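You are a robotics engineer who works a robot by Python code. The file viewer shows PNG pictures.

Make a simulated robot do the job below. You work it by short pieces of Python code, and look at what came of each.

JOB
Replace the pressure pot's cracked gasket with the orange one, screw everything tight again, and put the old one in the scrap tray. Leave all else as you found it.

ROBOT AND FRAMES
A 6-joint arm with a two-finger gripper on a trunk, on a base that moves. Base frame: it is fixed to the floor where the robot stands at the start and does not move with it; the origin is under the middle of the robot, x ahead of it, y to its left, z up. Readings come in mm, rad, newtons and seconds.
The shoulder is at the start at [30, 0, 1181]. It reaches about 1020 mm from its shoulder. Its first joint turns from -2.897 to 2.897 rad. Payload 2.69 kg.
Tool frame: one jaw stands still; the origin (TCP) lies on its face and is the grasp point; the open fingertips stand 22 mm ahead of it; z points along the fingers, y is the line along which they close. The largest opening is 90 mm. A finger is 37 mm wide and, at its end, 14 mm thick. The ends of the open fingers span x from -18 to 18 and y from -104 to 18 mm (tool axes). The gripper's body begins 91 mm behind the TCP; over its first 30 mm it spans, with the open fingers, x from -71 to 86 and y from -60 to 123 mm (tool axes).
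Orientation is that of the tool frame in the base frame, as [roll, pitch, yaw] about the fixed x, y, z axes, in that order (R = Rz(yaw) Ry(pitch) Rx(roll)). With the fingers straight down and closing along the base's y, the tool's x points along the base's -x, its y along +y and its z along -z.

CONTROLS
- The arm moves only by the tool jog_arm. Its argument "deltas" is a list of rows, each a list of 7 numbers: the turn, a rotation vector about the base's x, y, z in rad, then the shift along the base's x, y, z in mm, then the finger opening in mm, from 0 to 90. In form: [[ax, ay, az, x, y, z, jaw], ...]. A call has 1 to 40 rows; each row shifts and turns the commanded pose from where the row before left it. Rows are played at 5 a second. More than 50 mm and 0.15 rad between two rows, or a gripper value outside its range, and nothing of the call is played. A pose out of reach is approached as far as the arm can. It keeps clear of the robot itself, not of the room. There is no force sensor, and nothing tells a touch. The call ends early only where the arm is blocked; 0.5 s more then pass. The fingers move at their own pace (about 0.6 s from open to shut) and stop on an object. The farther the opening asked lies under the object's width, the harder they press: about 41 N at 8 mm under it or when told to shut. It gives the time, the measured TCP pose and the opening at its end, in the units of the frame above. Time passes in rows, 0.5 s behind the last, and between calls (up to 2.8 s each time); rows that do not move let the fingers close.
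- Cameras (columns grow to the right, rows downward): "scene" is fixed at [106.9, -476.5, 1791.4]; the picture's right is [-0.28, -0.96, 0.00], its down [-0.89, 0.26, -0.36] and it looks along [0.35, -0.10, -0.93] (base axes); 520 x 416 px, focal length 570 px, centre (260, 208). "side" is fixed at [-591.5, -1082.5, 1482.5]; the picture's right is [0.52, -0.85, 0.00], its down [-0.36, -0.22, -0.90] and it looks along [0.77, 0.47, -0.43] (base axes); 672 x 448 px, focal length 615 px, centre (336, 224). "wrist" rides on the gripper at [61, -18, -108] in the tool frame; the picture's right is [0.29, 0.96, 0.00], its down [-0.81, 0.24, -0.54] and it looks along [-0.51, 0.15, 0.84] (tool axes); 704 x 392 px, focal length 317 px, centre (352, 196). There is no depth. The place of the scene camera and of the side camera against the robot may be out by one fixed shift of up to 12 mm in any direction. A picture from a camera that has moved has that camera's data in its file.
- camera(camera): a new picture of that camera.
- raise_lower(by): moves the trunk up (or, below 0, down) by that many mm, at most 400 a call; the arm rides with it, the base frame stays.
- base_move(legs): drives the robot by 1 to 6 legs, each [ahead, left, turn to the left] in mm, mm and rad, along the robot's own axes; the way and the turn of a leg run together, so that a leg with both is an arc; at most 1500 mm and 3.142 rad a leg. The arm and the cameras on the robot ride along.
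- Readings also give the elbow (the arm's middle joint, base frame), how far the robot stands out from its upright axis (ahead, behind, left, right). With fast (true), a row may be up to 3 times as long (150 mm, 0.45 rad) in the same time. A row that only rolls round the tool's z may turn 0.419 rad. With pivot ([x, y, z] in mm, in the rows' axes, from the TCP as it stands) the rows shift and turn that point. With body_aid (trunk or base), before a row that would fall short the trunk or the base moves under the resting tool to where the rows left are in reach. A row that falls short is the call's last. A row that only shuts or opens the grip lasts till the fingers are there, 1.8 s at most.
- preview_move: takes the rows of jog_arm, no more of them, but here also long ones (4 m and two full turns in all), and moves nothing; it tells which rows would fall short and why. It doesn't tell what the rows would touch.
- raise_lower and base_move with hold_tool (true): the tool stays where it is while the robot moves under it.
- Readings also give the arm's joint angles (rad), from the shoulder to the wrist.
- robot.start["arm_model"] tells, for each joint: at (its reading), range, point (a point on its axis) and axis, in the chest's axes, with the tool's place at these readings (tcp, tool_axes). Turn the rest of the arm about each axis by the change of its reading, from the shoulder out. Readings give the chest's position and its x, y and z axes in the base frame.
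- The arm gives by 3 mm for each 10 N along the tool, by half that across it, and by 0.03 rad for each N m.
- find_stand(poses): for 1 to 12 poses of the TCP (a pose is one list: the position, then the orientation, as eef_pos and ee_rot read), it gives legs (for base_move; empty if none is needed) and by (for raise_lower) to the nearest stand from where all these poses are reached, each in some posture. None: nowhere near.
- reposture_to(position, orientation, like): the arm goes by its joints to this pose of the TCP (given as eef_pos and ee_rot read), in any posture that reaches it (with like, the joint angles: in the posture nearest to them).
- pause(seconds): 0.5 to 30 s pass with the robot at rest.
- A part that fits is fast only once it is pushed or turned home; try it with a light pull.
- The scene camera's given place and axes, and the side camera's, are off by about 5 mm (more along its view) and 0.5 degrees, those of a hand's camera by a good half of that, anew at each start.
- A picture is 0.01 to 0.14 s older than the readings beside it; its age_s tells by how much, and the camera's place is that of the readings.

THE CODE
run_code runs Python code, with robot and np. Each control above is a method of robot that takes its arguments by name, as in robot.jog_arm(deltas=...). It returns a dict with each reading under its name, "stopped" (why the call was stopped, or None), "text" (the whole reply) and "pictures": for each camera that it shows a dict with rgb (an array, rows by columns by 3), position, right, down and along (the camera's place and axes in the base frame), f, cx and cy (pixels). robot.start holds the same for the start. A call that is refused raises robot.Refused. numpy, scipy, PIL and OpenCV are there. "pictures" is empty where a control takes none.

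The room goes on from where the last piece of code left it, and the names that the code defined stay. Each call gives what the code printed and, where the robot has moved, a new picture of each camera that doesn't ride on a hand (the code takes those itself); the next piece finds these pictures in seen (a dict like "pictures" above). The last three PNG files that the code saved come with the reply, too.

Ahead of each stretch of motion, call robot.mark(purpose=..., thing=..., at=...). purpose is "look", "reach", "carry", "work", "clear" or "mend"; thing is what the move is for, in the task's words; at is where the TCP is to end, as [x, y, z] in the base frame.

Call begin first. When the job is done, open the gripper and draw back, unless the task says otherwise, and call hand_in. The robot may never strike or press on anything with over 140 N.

Request:
begin()

```text
The code runs in /workdir/runs/start0.
clock: 0.0
eef_pos: [76.7, -443.4, 1100.2]
ee_rot: [3.139, 0.0, -3.141]
finger_gap: 90.2
joint angles: [1.464, 0.253, 0.0, 2.058, 0.0, 0.829, -1.464]
elbow: [42.9, -141.4, 1563.7]
trunk travel left (down, up): [-250.0, 290.0]
robot x, y, heading: [-0.8, -3.9, -0.0]
stands out: [270.0, 270.0, 270.0, 550.0]
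chest position: [0.4, -2.9, 1179.8]
chest axes: [[1.0, 0.0, -0.0006], [0.0, 1.0, 0.002], [0.0006, -0.002, 1.0]]
at 0 s; pictures: scene, side
```

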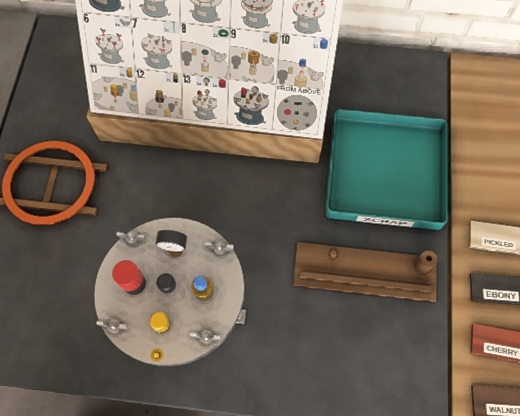

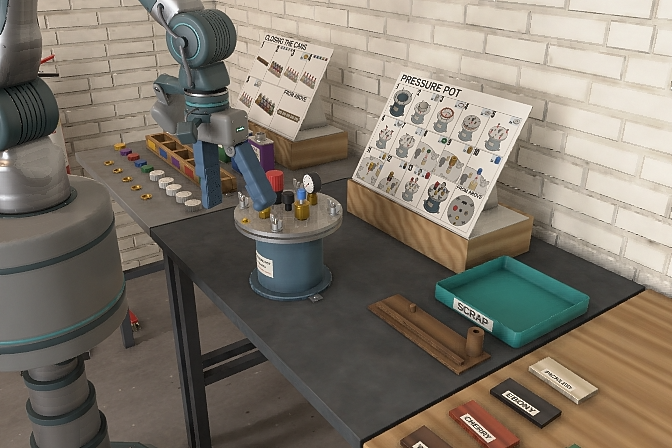

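```python
from PIL import Image
import cv2
print(robot.start.keys())
print(robot.start['text'])
print(robot.start['arm_model'])
P={}
for c in ['scene','side','wrist']:
    r=robot.camera(camera=c)
    p=r['pictures'][c]; P[c]=p
    print(c,{k:v for k,v in p.items() if k!='rgb'})
    Image.fromarray(p['rgb']).resize((p['rgb'].shape[1]*3,p['rgb'].shape[0]*3),Image.LANCZOS).save(c+'0.png')
```

```text
dict_keys(['stopped', 'text', 'clock', 'eef_pos', 'ee_rot', 'finger_gap', 'joint angles', 'elbow', 'trunk travel left (down, up)', 'robot x, y, heading', 'stands out', 'chest position', 'chest axes', 'pictures', 'arm_model'])
clock: 0.0
eef_pos: [76.7, -443.4, 1100.2]
ee_rot: [3.139, 0.0, -3.141]
finger_gap: 90.2
joint angles: [1.464, 0.253, 0.0, 2.058, 0.0, 0.829, -1.464]
elbow: [42.9, -141.4, 1563.7]
trunk travel left (down, up): [-250.0, 290.0]
robot x, y, heading: [-0.8, -3.9, -0.0]
stands out: [270.0, 270.0, 270.0, 550.0]
chest position: [0.4, -2.9, 1179.8]
chest axes: [[1.0, 0.0, -0.0006], [0.0, 1.0, 0.002], [0.0006, -0.002, 1.0]]
{'at': [1.4652, 0.25342, 0.0, 2.05827, -0.00017, 0.82903, -1.46503], 'range': [[-2.86234, 2.86234], [-1.46608, 2.05949], [0.0, 0.0], [0.03491, 2.56563], [-2.86234, 2.86234], [-2.00713, 2.00713], [-3.00197, 3.00197]], 'point': [[29.4, 2.1, -172.4], [29.3, 2.4, 0.7], [32.4, -27.7, 118.5], [43.8, -136.0, 383.7], [56.0, -250.6, 332.3], [75.9, -437.7, 160.8], [75.9, -437.9, 90.8]], 'axis': [[0.0006, -0.002, -1.0], [0.9944, 0.1054, 0.0004], [0.0, 0.0, 0.0], [0.9944, 0.1054, 0.0004], [0.0782, -0.7351, -0.6734], [0.9944, 0.1056, 0.0002], [0.0005, -0.0029, -1.0]], 'slides': [False, False, False, False, False, False, False], 'tcp': [76.0, -438.4, -77.2], 'tool_axes': [[-1.0, 0.0, -0.0005], [0.0, 1.0, -0.0029], [0.0005, -0.0029, -1.0]]}
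scene {'position': array([ 106.9, -476.5, 1791.4]), 'right': array([-0.2774, -0.9608,  0.    ]), 'down': array([-0.8948,  0.2583, -0.3643]), 'along': array([ 0.35  , -0.101 , -0.9313]), 'f': 569.7, 'cx': 260.0, 'cy': 208.0, 'age_s': 0.068}
side {'position': array([ -591.5, -1082.5,  1482.5]), 'right': array([ 0.5248, -0.8513,  0.    ]), 'down': array([-0.3633, -0.224 , -0.9044]), 'along': array([ 0.7698,  0.4746, -0.4268]), 'f': 615.4, 'cx': 336.0, 'cy': 224.0, 'age_s': 0.073}
wrist {'position': array([  16.9, -462.2, 1208.7]), 'right': array([-0.2867,  0.958 , -0.    ]), 'down': array([0.8094, 0.2423, 0.5349]), 'along': array([ 0.5125,  0.1533, -0.8449]), 'f': 317.1, 'cx': 352.0, 'cy': 196.0, 'age_s': 0.084}
at 0 s; pictures: scene0.png
```

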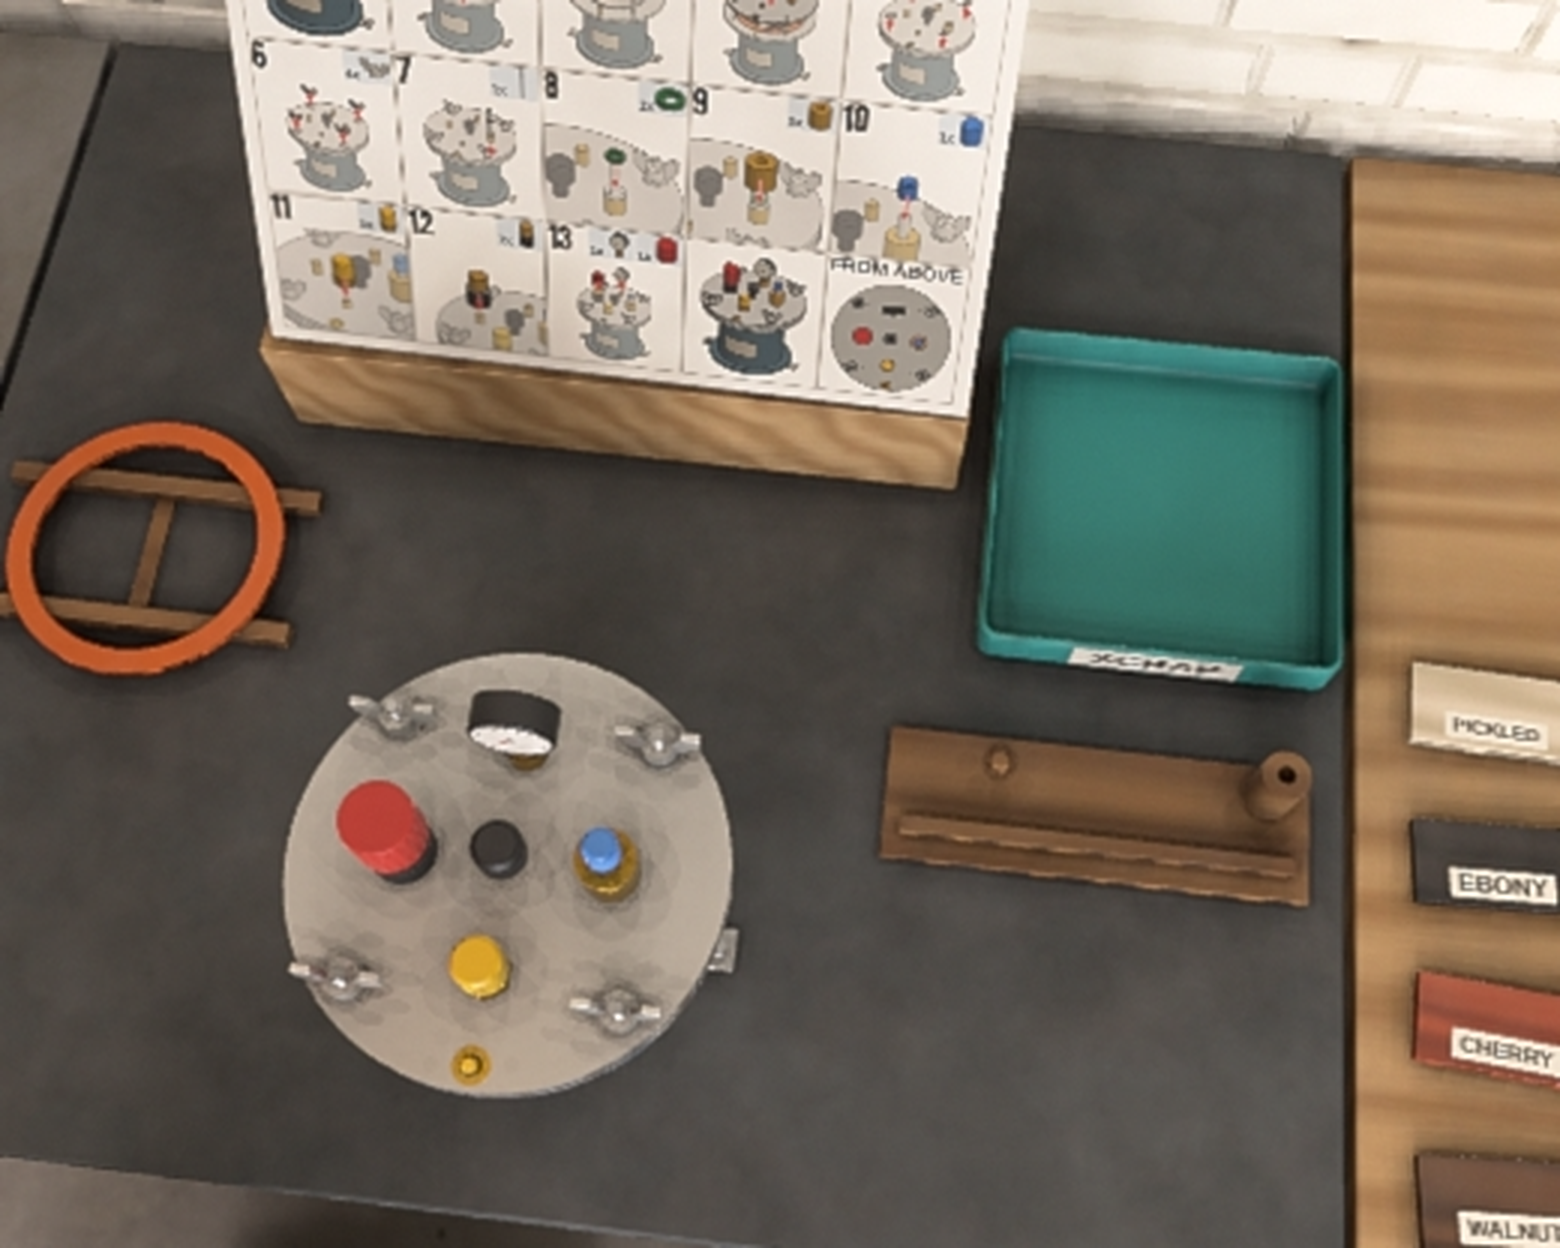

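View /workdir/runs/start0/side0.png

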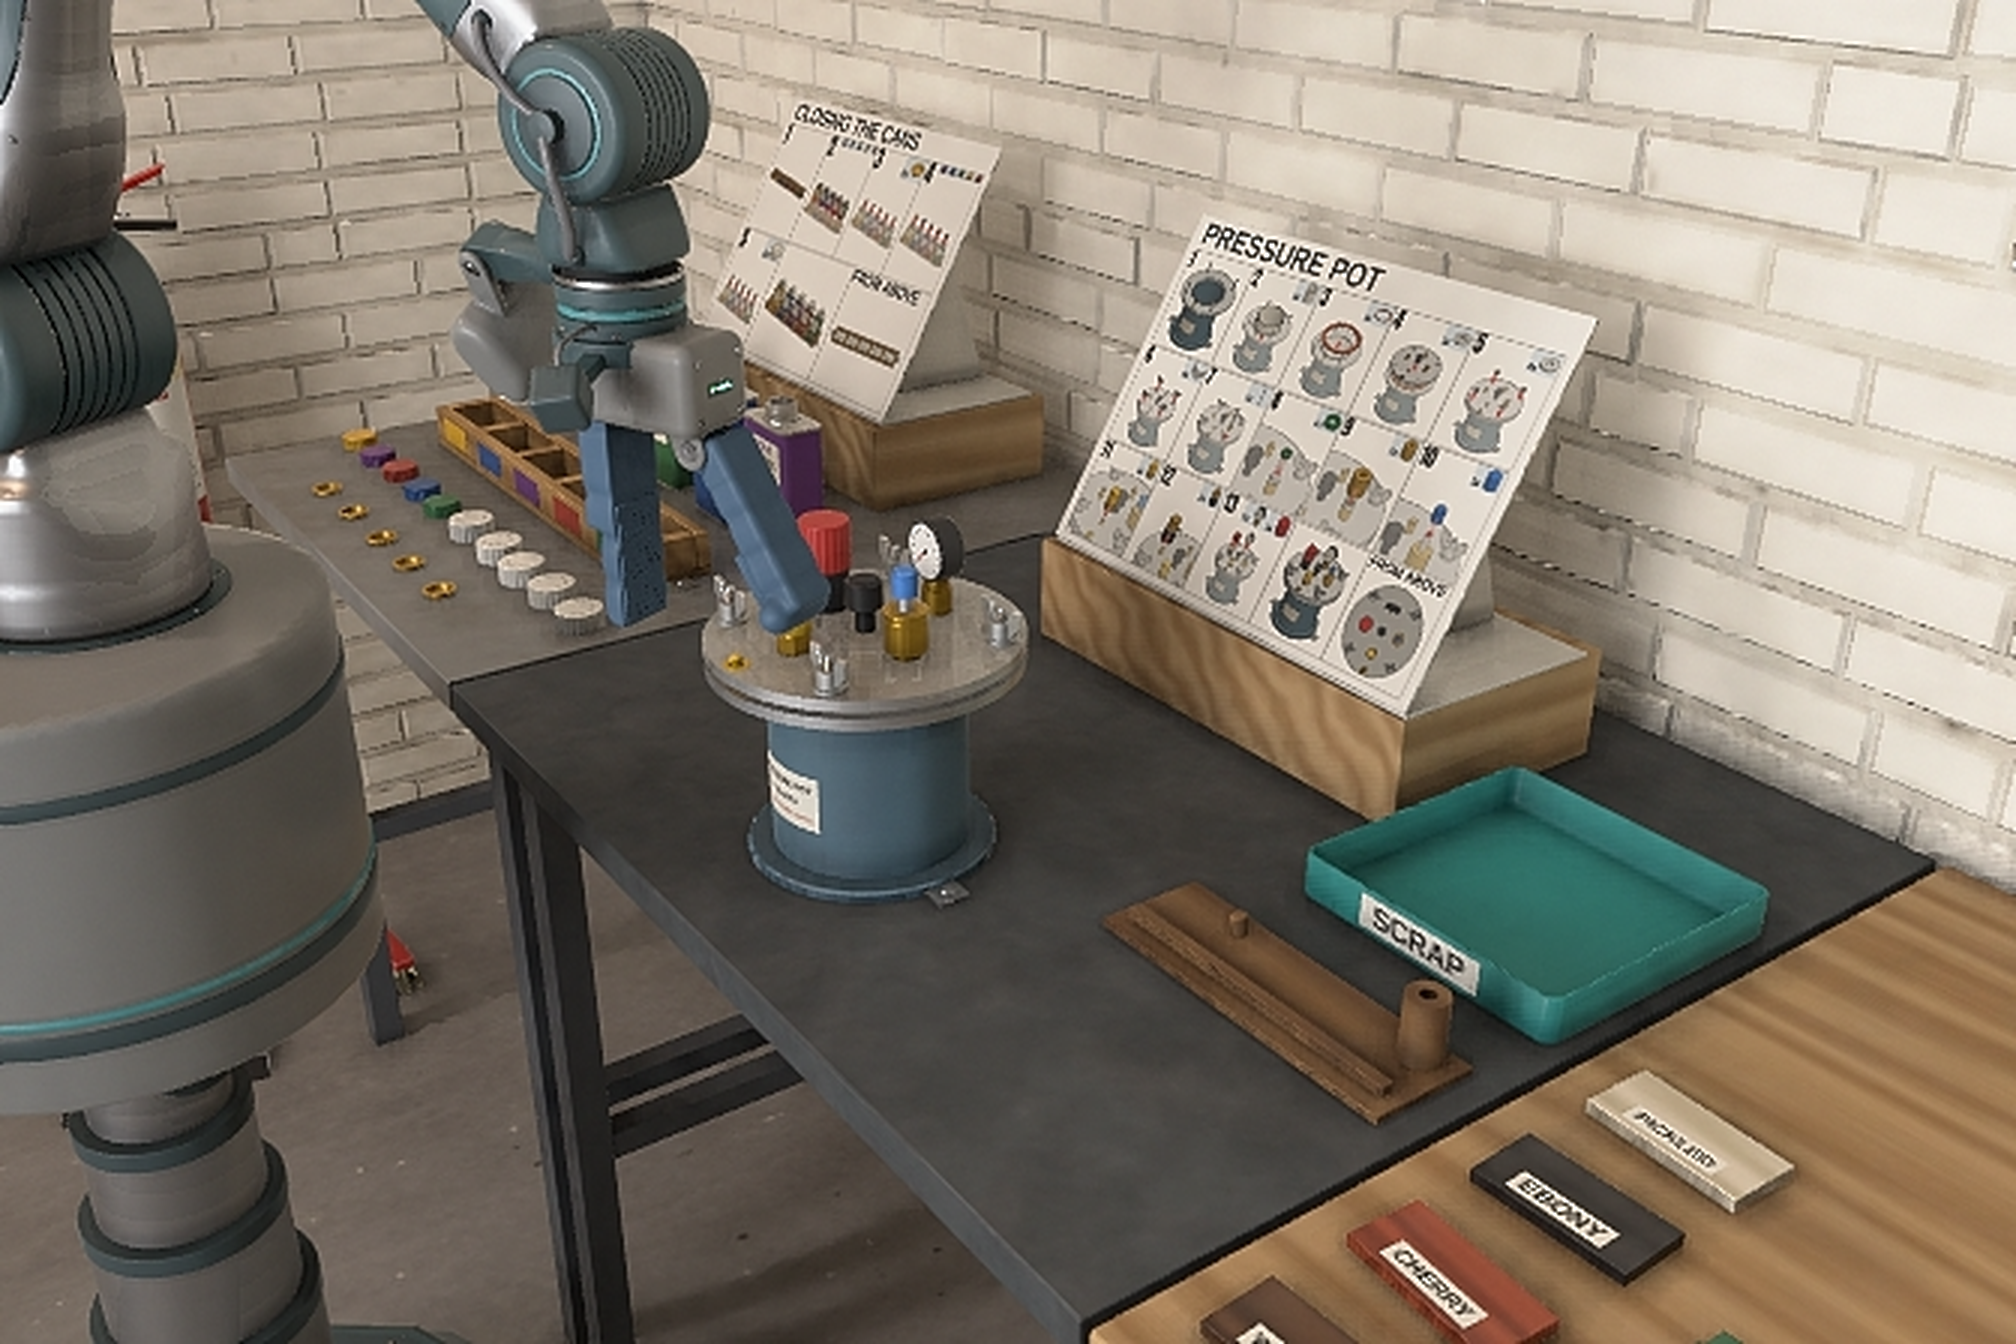

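View /workdir/runs/start0/wrist0.png

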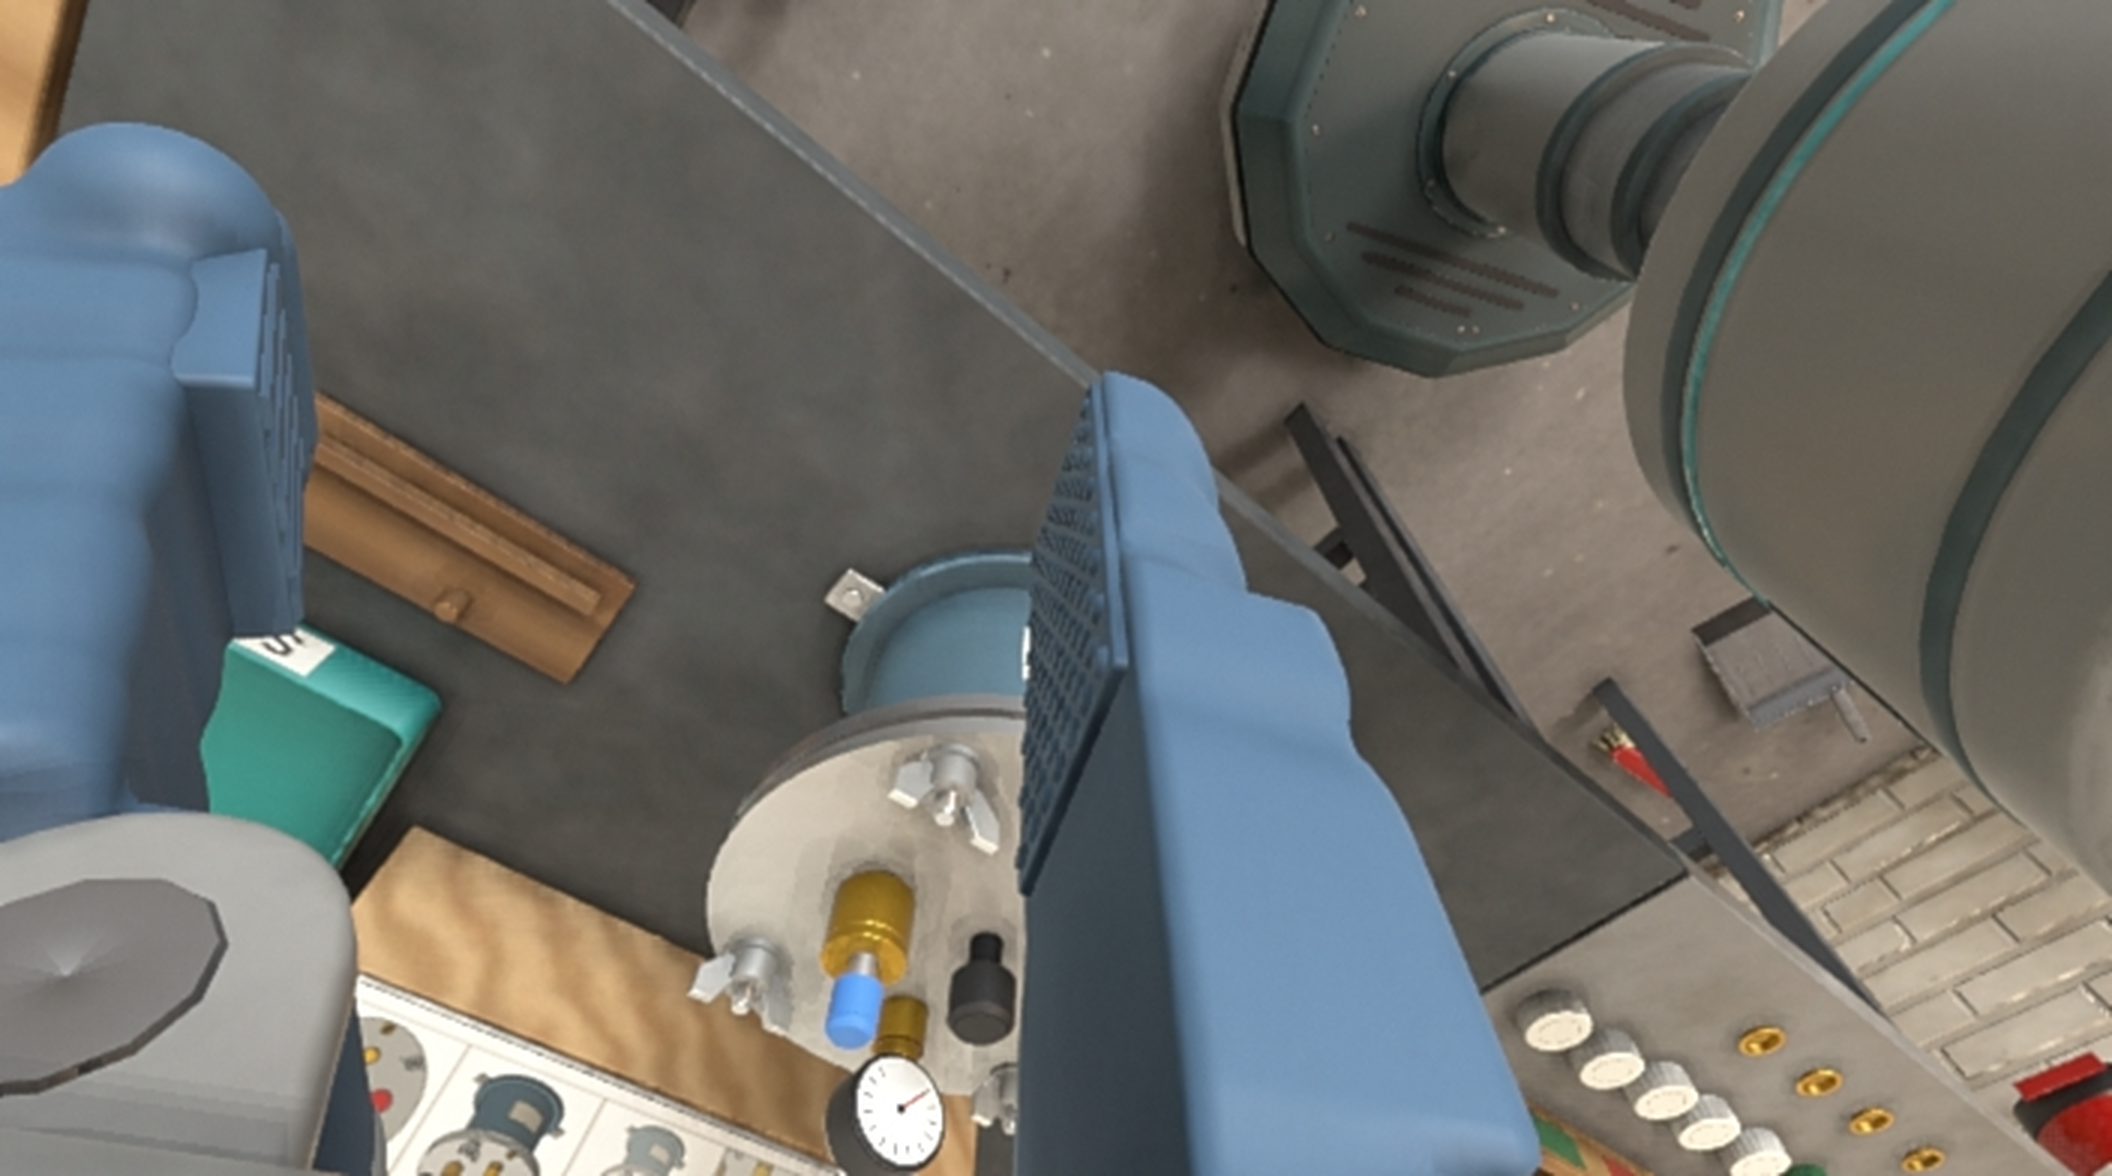

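```python
def crop(p,box,s,name,interp=Image.BICUBIC):
    im=Image.fromarray(p['rgb'] if isinstance(p,dict) else p).crop(box)
    im=im.resize((im.width*s,im.height*s),interp); im.save(name); return im
import os
print(os.getcwd())
crop(P['side'],(345,65,540,245),8,'a.png',Image.LANCZOS)
crop(P['scene'],(70,0,350,145),6,'b.png',Image.LANCZOS)
crop(P['side'],(220,155,355,310),9,'c.png',Image.LANCZOS)
```

```text
/workdir/runs/start0
at 0 s; pictures: a.png, b.png, c.png
```

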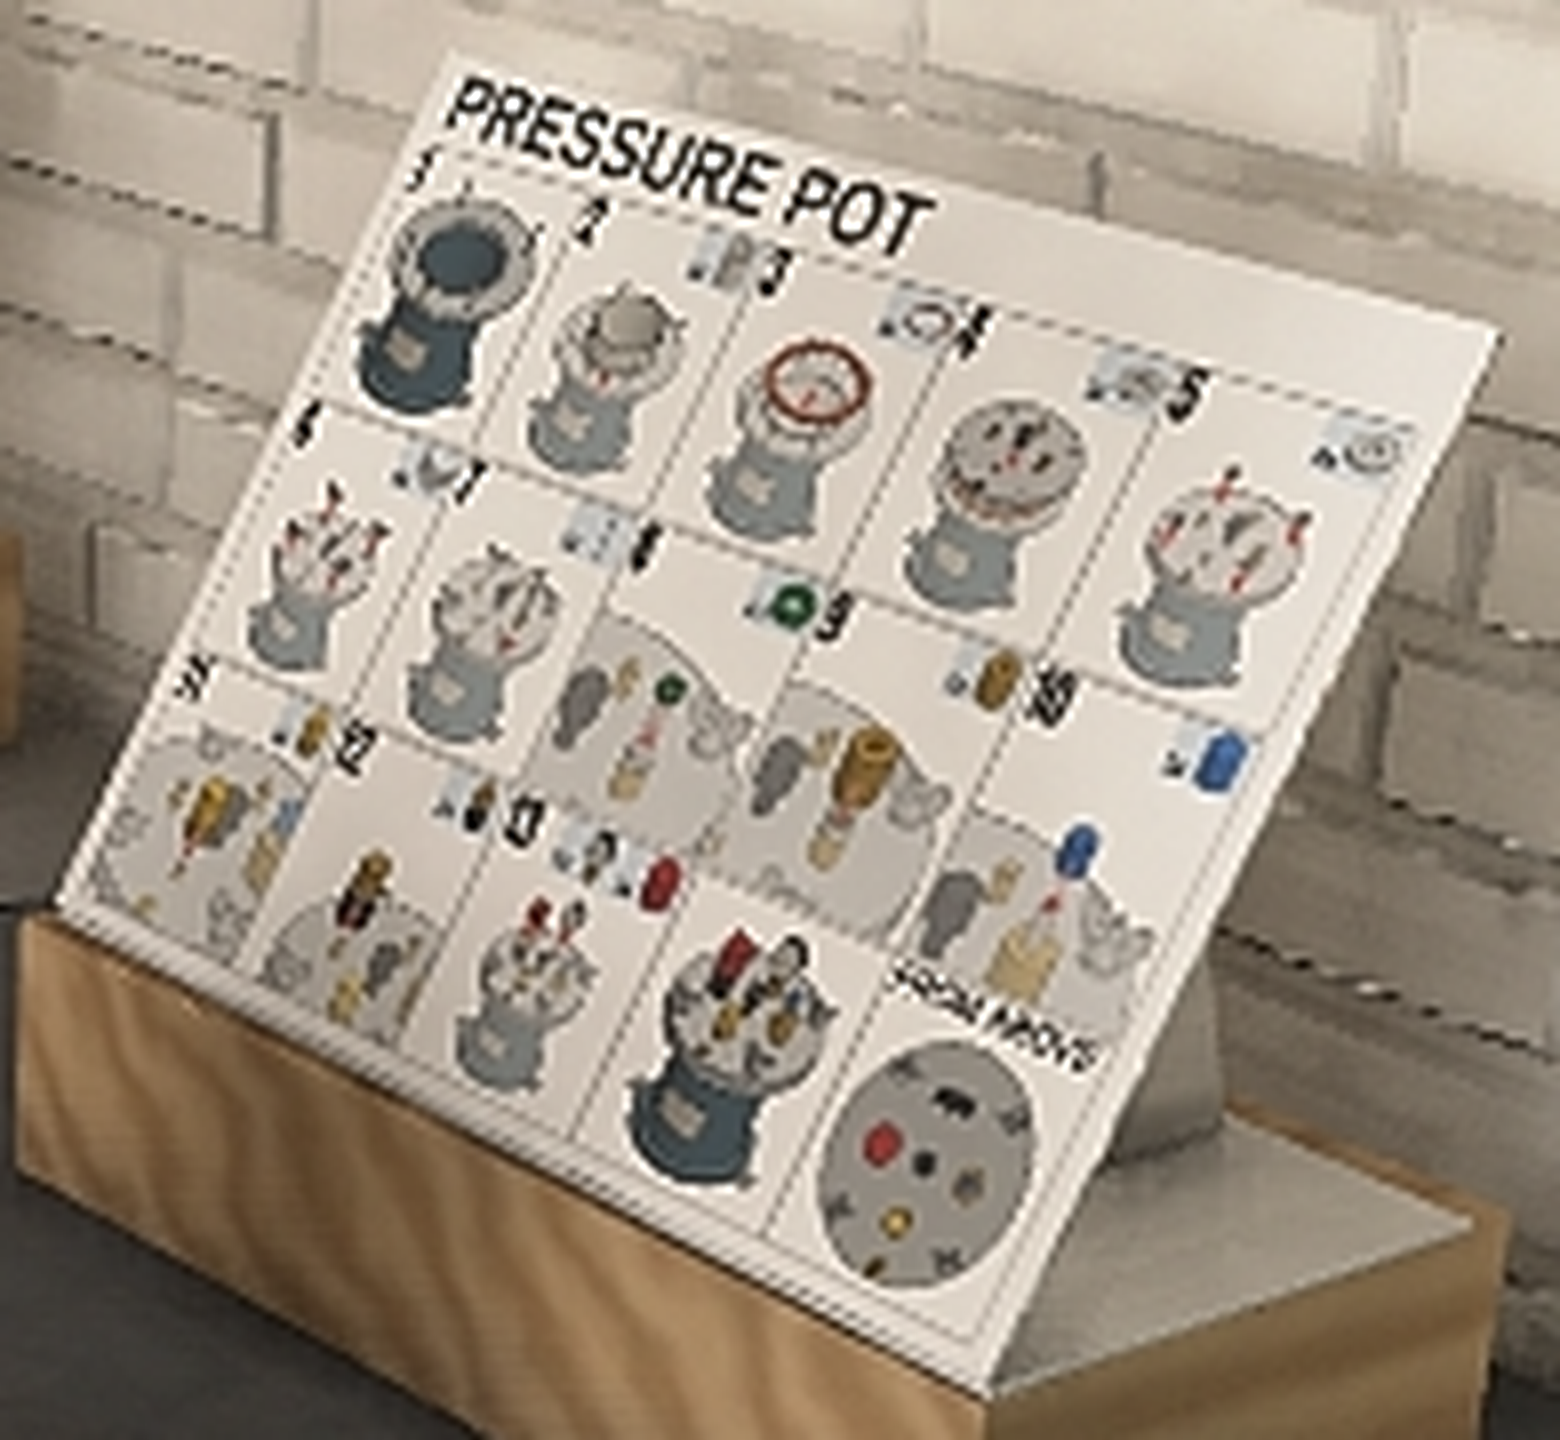

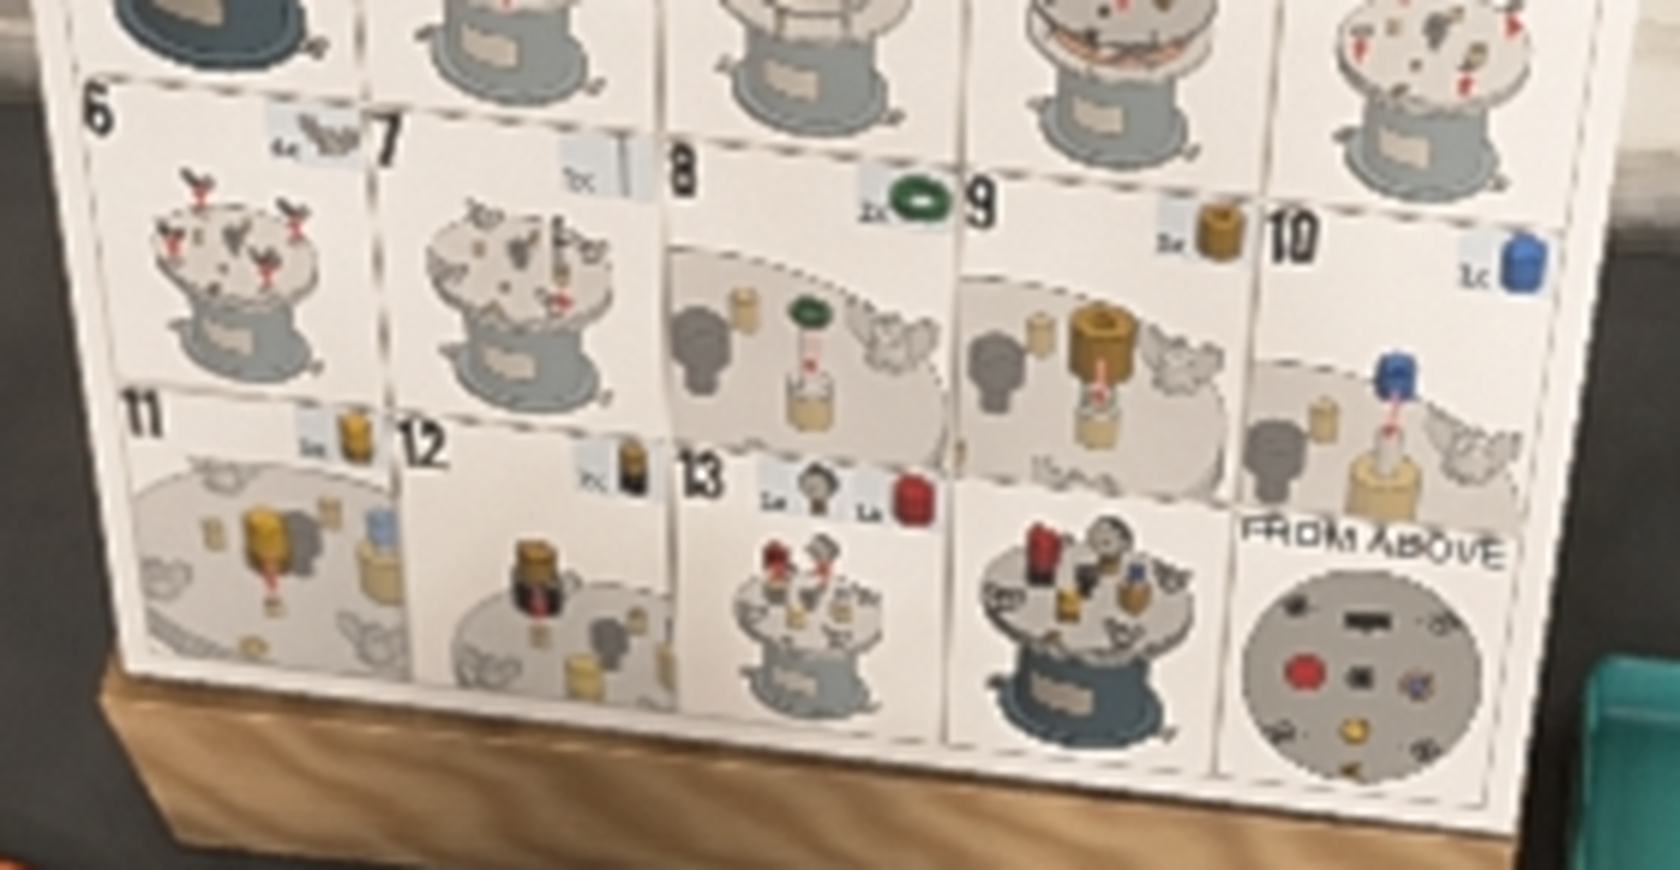

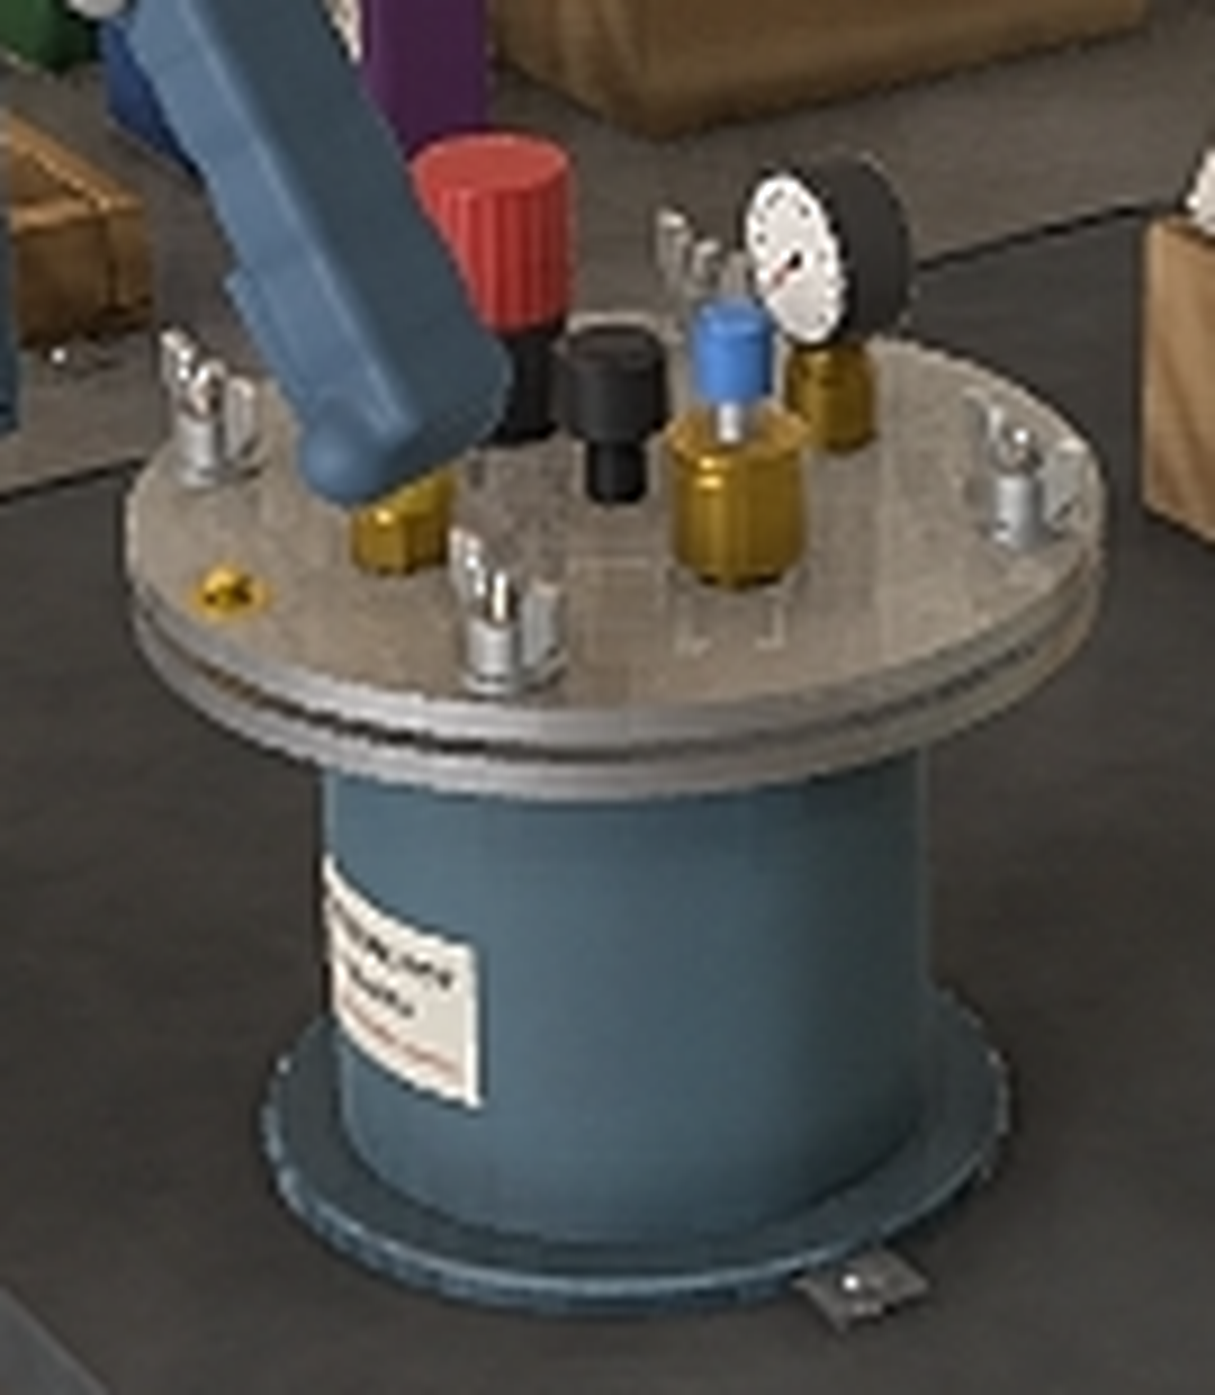

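```python
from scipy.spatial.transform import Rotation as Rot
from scipy.optimize import least_squares
np.set_printoptions(precision=2,suppress=True,linewidth=150)
def ray(p,u,v):
    d=p['along']+p['right']*(u-p['cx'])/p['f']+p['down']*(v-p['cy'])/p['f']
    return np.array(p['position'],float),d/np.linalg.norm(d)
def proj(p,X):
    X=np.asarray(X,float)-p['position']
    z=X@p['along']
    return np.stack([p['cx']+p['f']*(X@p['right'])/z,p['cy']+p['f']*(X@p['down'])/z],-1)
def onz(p,u,v,z):
    o,d=ray(p,u,v); return o+d*(z-o[2])/d[2]
def tri(obs):
    A=np.zeros((3,3));b=np.zeros(3)
    for p,u,v in obs:
        o,d=ray(p,u,v);M=np.eye(3)-np.outer(d,d);A+=M;b+=M@o
    X=np.linalg.solve(A,b)
    return X,[np.round(proj(p,X)-[u,v],1) for p,u,v in obs]
S,D,W=P['scene'],P['side'],P['wrist']
def sc(u,v): return (S,u/3,v/3)
def sd(u,v): return (D,u/3,v/3)
def sdc(u,v): return (D,220+u/9,155+v/9)
def wr(u,v): return (W,u/3,v/3)
pts={
'blue top':[sc(600,846),sdc(735,318),wr(852,1028)],
'knob top':[sc(495,845),sdc(612,350),wr(980,1020)],
'red top':[sc(377,818),sdc(490,163)],
'stud FR':[sc(618,1010),sdc(497,577),wr(947,815)],
'stud BR':[sc(660,742),sdc(1020,432),wr(742,1003)],
'stud FL':[sc(338,977),sdc(207,370)],
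'stud BL':[sc(392,712),sdc(707,248)],
'pin':[sc(469,1065),sdc(228,580)],
'tube holder top':[sc(1286,775),sd(1428,993)],
'peg top':[sc(999,760),sd(1239,915),wr(449,610)],
'holder c1':[sc(891,728),sd(1197,882),wr(568,684)],
'holder c2':[sc(880,856),sd(1103,919),wr(636,584)],
'holder c3':[sc(1308,905),sd(1376,1118)],
'tray c1':[sc(1008,330),sd(1520,768)],
'tray c2':[sc(980,632),sd(1308,853)],
'tray c3':[sc(1338,668),sd(1556,1000)],
'tray c4':[sc(1342,362),sd(1768,892)],
'clamp':[sc(722,950),sdc(855,1283),wr(853,595)],
'board box':[sc(955,487),sd(1398,820)],
'table corner':[sc(1350,160),sd(1937,866)],
}
for k,o in pts.items():
    X,e=tri(o);print(k,X,e)
```

```text
blue top [ 310.75 -447.02 1029.63] [array([-2.2,  1.2]), array([-0.6,  2.3]), array([-4.7,  5.2])]
knob top [ 330.88 -399.8  1005.32] [array([-1.4,  1.4]), array([-0.3,  2. ]), array([-2.7,  4.6])]
red top [ 348.74 -356.15 1039.99] [array([-0.5,  0.6]), array([ 0.4, -0.1])]
stud FR [ 241.86 -434.73  994.93] [array([-2.3,  2.1]), array([0.1, 1.2]), array([-4. ,  2.9])]
stud BR [ 363.39 -486.23  993.16] [array([-2.2,  0.8]), array([-0.6,  2. ]), array([-4.3,  3.6])]
stud FL [ 292.08 -317.7  1000.8 ] [array([-0.7,  0.9]), array([ 0.7, -0. ])]
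stud BL [ 412.87 -368.35 1000.18] [array([ 0.2, -0.3]), array([-0.3,  0.1])]
pin [ 240.18 -364.4   980.42] [array([-0.6,  0.8]), array([ 0.6, -0. ])]
tube holder top [ 288.6  -825.67  861.03] [array([-0.4,  0.5]), array([ 0.6, -0.2])]
peg top [ 351.34 -676.79  824.96] [array([-2.4,  0.9]), array([-0.3,  1.8]), array([-4.3,  1.9])]
holder c1 [ 392.93 -624.97  811.73] [array([-1.9,  0. ]), array([-1. ,  1.5]), array([-3.5,  1.1])]
holder c2 [ 318.33 -594.04  812.71] [array([-2.3,  0.9]), array([-0.5,  1.4]), array([-3.9,  1.5])]
holder c3 [ 221.34 -824.66  816.8 ] [array([-0.5,  0.7]), array([ 0.8, -0.2])]
tray c1 [ 617.21 -775.93  843.06] [array([ 0.2, -0.3]), array([-0.3,  0.2])]
tray c2 [ 425.56 -692.35  842.7 ] [array([-0., -0.]), array([-0.,  0.])]
tray c3 [ 343.95 -885.73  845.21] [array([-0.5,  0.6]), array([ 0.7, -0.2])]
tray c4 [ 533.29 -967.62  846.01] [array([-0.7,  0.8]), array([ 0.9, -0.4])]
clamp [ 289.64 -489.89  816.17] [array([-2.8,  1.5]), array([0.2, 0.5]), array([-3.4,  0.4])]
board box [ 531.08 -715.16  822.49] [array([ 0.8, -1.1]), array([-1.2,  0.4])]
table corner [  696.01 -1054.49   809.24] [array([-0.7,  0.7]), array([ 0.9, -0.4])]
at 0 s; pictures: none, as the robot has not moved
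```

```python
def Rm(rpy): return Rot.from_euler('xyz',rpy).as_matrix()
r0=robot.camera(camera='wrist')
print(r0['text'])
print({k:v for k,v in r0.items() if k not in('pictures','text')})
T0=np.array(robot.start['eef_pos']);R0=Rm(robot.start['ee_rot'])
Wt={'position':R0.T@(W['position']-T0),'right':R0.T@W['right'],'down':R0.T@W['down'],'along':R0.T@W['along'],'f':W['f'],'cx':W['cx'],'cy':W['cy']}
with np.printoptions(precision=4): print(Wt)
def onplane(p,u,v,ax,val):
    o,d=ray(p,u,v); return o+d*(val-o[ax])/d[ax]
for n,(u,v) in {'pad tip +x':(1103,376),'pad top +x':(1118,665),'pad top -x':(1025,893),'pad tip -x':(1033,555)}.items():
    print(n,onplane(Wt,u/3,v/3,1,0))
def rect(p,O,A,B,ra,rb,s,grid=10,interp=cv2.INTER_CUBIC):
    a=np.arange(ra[0],ra[1],1/s);b=np.arange(rb[0],rb[1],1/s)
    aa,bb=np.meshgrid(a,b)
    X=np.asarray(O,float)+aa[...,None]*np.asarray(A,float)+bb[...,None]*np.asarray(B,float)
    uv=proj(p,X).astype(np.float32)-0.5
    im=cv2.remap(p['rgb'],uv[...,0],uv[...,1],interp)
    im=np.ascontiguousarray(im)
    if grid:
        ov=im.copy()
        for g in np.arange(np.ceil(ra[0]/grid)*grid,ra[1],grid):
            x=int(round((g-ra[0])*s));cv2.line(ov,(x,0),(x,im.shape[0]),(255,255,0) if g else (255,0,0),1);cv2.putText(im,str(int(g)),(x+2,12),0,0.4,(255,255,0),1);cv2.putText(ov,str(int(g)),(x+2,12),0,0.4,(255,255,0),1)
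        for g in np.arange(np.ceil(rb[0]/grid)*grid,rb[1],grid):
            y=int(round((g-rb[0])*s));cv2.line(ov,(0,y),(im.shape[1],y),(255,255,0) if g else (255,0,0),1);cv2.putText(im,str(int(g)),(2,y-2),0,0.4,(255,255,0),1);cv2.putText(ov,str(int(g)),(2,y-2),0,0.4,(255,255,0),1)
        im=cv2.addWeighted(im,0.7,ov,0.3,0)
    return im
Wt['rgb']=W['rgb']
Image.fromarray(rect(Wt,[15,0,0],[0,1,0],[0,0,1],(-130,60),(-100,40),7)).save('a.png')
Image.fromarray(rect(D,T0+R0@[15,0,0],R0[:,1],R0[:,2],(-140,130),(-180,60),5)).save('b.png')
```

```text
taken
{'stopped': None, 'taken': ''}
{'position': array([  59.8111,  -18.4832, -108.5483]), 'right': array([0.2861, 0.9582, 0.0025]), 'down': array([-0.8095,  0.2432, -0.5343]), 'along': array([-0.5126,  0.1508,  0.8453]), 'f': 317.1, 'cx': 352.0, 'cy': 196.0}
pad tip +x [18.97  0.   15.3 ]
pad top +x [ 15.42   0.   -44.89]
pad top -x [-13.3   0.  -45.5]
pad tip -x [-16.39   0.    25.38]
at 0 s; pictures: a.png, b.png
```

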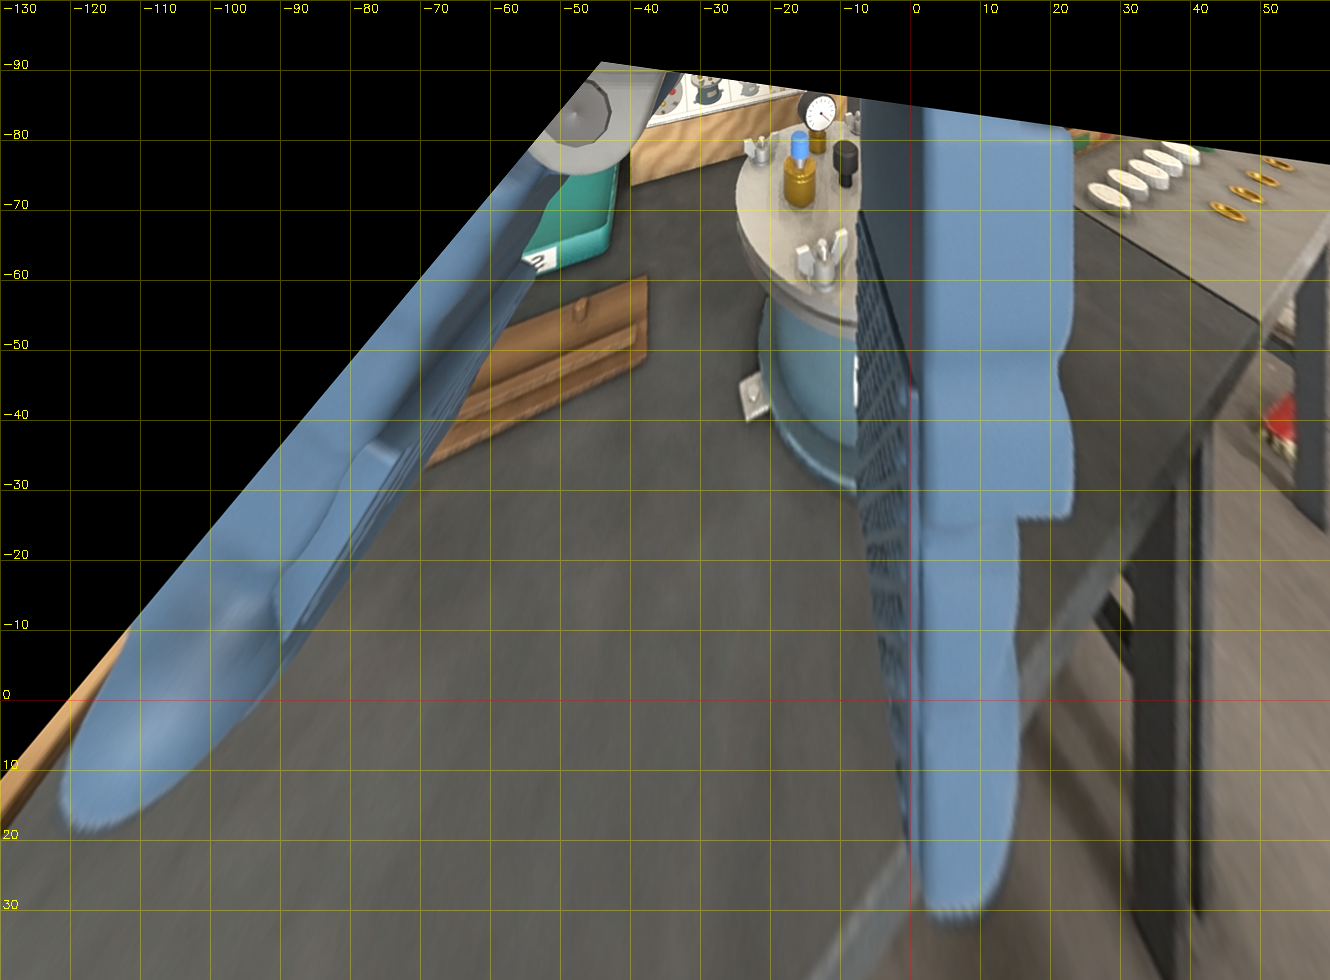

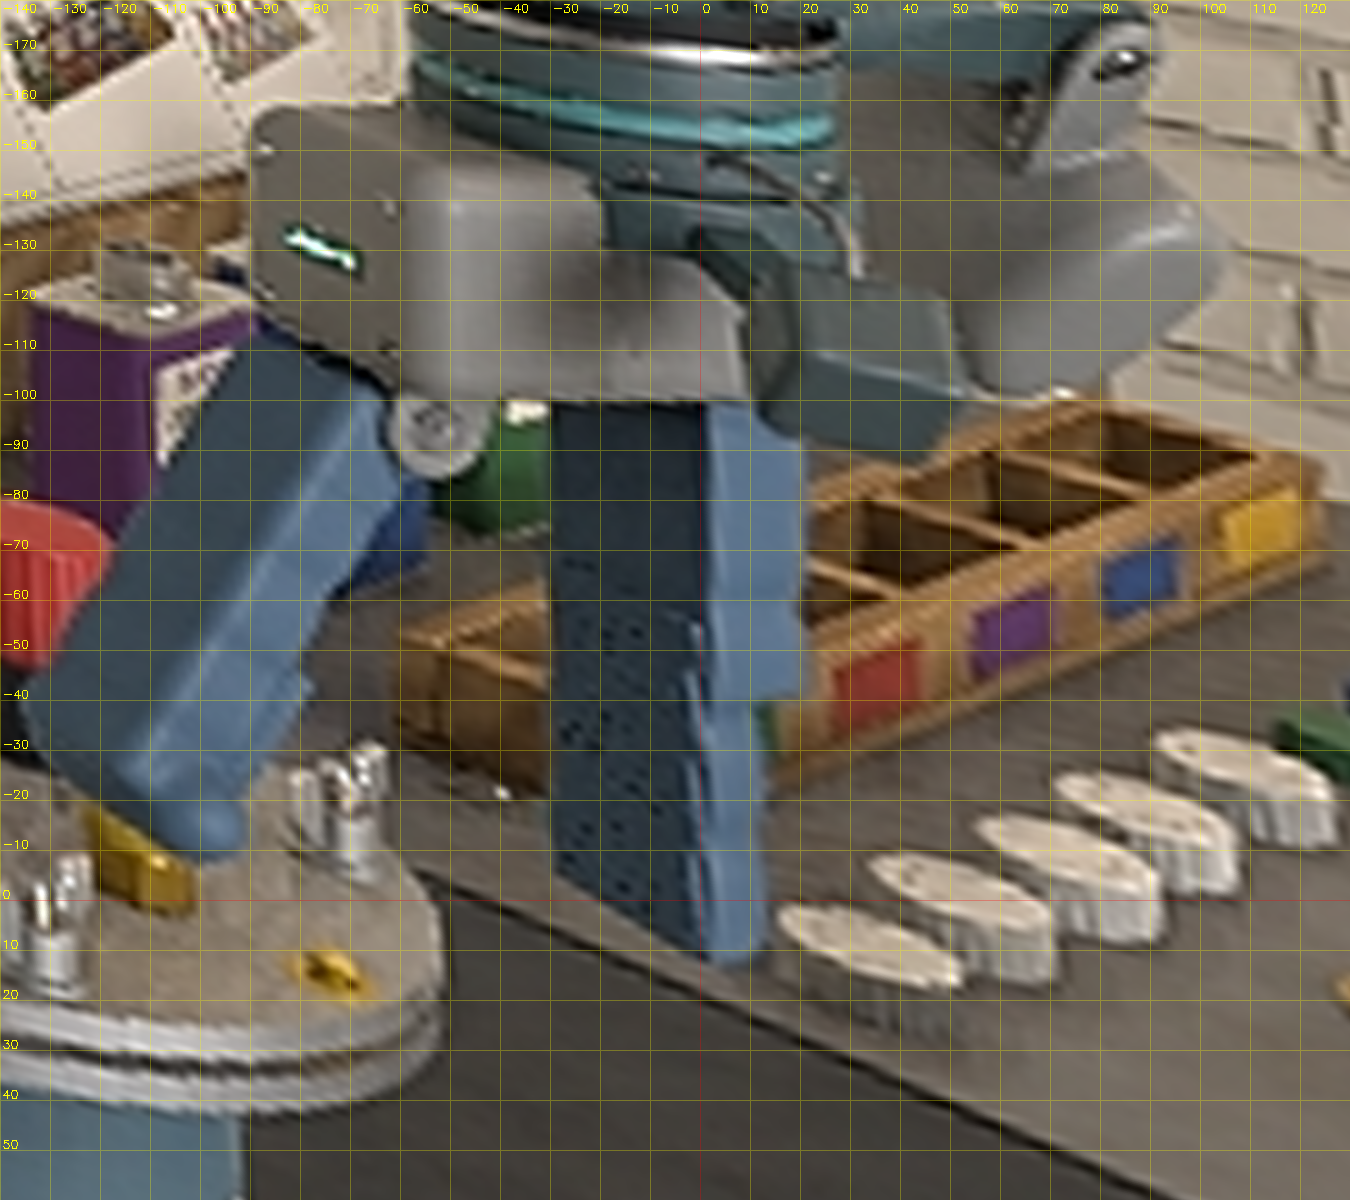

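```python
import pickle
RD=np.diag([-1.,1.,-1.])
def Rz(a): return Rot.from_euler('z',a).as_matrix()
def Rpsi(deg): return Rz(np.radians(deg))@RD
C={'p':T0.copy(),'R':R0.copy(),'psi':0.0,'jaw':90.0}
M={'p':T0.copy(),'R':R0.copy(),'gap':90.2,'q':np.array(robot.start['joint angles'])}
LOG=[]
def upd(r,quiet=False):
    M['p']=np.array(r['eef_pos']);M['R']=Rm(r['ee_rot']);M['gap']=r['finger_gap'];M['q']=np.array(r['joint angles']);M['r']=r
    e=M['p']-C['p'];er=Rot.from_matrix(M['R']@C['R'].T).as_rotvec()
    M['e']=e;M['er']=er
    LOG.append((r['clock'],C['p'].copy(),C['psi'],M['p'].copy(),er,M['gap']))
    if not quiet or r['stopped']:
        print('t%.1f'%r['clock'],'pos',M['p'],'psi %.1f'%C['psi'],'err',e,'rot err(deg)',np.degrees(er),'gap',M['gap'],'q1 %.2f q7 %.2f'%(M['q'][0],M['q'][-1]),'STOP:'+str(r['stopped']) if r['stopped'] else '')
    if r['stopped']: print(r['text'])
def play(poses,quiet=False):
    # poses: list of (p,psi,jaw[,R])
    rows=[];p=C['p'].copy();R=C['R'].copy()
    for ps in poses:
        pn=np.asarray(ps[0],float);Rn=ps[3] if len(ps)>3 else Rpsi(ps[1])
        rv=Rot.from_matrix(Rn@R.T).as_rotvec()
        rows.append([*map(float,rv),*map(float,pn-p),float(ps[2])]);p=pn;R=Rn
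    assert len(rows)<=40,len(rows)
    r=robot.jog_arm(deltas=rows)
    C['p']=p;C['R']=R;C['psi']=poses[-1][1];C['jaw']=poses[-1][2]
    upd(r,quiet);return r
def ease(n):
    t=np.arange(1,n+1)/n
    if n<=3: return t
    v=np.minimum(1,np.minimum((np.arange(n)+1)/2.5,(n-np.arange(n))/2.5)); return np.cumsum(v)/v.sum()
def seg(a,b,step=35,astep=8.0,nmin=1):
    # a,b=(p,psi,jaw)
    d=np.linalg.norm(np.asarray(b[0],float)-a[0]);da=abs(b[1]-a[1])
    n=nmin
    while True:
        s=ease(n);m=np.diff(np.r_[0,s]).max()
        if m*d<=step and m*da<=astep: break
        n+=1
    return [(np.asarray(a[0],float)+t*(np.asarray(b[0],float)-a[0]),a[1]+t*(b[1]-a[1]),a[2]+t*(b[2]-a[2])) for t in s]
def cur(): return (C['p'].copy(),C['psi'],C['jaw'])
V=[]
def shot(name=None,s=2):
    p=robot.camera(camera='wrist')['pictures']['wrist']
    p['T']=M['p'].copy();p['R']=M['R'].copy();p['gap']=M['gap'];V.append(p)
    if name: Image.fromarray(p['rgb']).resize((704*s,392*s),Image.LANCZOS).save(name)
    return p
W['T']=T0;W['R']=R0;W['gap']=90.2;V.append(W)
tgt=np.array([250,-436,1075.])
path=seg(cur(),(tgt,-112.5,34),astep=8.2)
print(len(path))
robot.mark(purpose='reach',thing='front right wing nut',at=[250,-436,995])
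play(path[:6]);shot('a.png')
play(path[6:]);shot('b.png')
print(M['r']['text'])
```

```text
16
t2.7 pos [ 137.5 -437.5 1094.4] psi -40.6 err [-1.78  3.23  3.3 ] rot err(deg) [-0.2   0.17  0.03] gap 69.9 q1 1.33 q7 -0.62 
t5.5 pos [ 250.9 -434.3 1075.9] psi -112.5 err [0.9 1.7 0.9] rot err(deg) [ 0.15  0.22 -0.18] gap 33.6 q1 1.10 q7 0.87 
clock: 5.5
eef_pos: [250.9, -434.3, 1075.9]
ee_rot: [-3.137, -0.001, 1.175]
finger_gap: 33.6
joint angles: [1.1, 0.377, 0.0, 1.95, -0.003, 0.82, 0.871]
elbow: [115.1, -164.9, 1543.3]
joints allow a turn about the tool's z of: [2.094, -3.84]
trunk travel left (down, up): [-250.0, 290.0]
robot x, y, heading: [-0.8, -3.9, -0.0]
stands out: [374.0, 270.0, 270.0, 558.0]
chest position: [0.7, -2.4, 1182.0]
chest axes: [[1.0, 0.0, -0.0015], [0.0, 1.0, 0.0021], [0.0015, -0.0021, 1.0]]
at 5 s; pictures: scene, side, a.png, b.png
```

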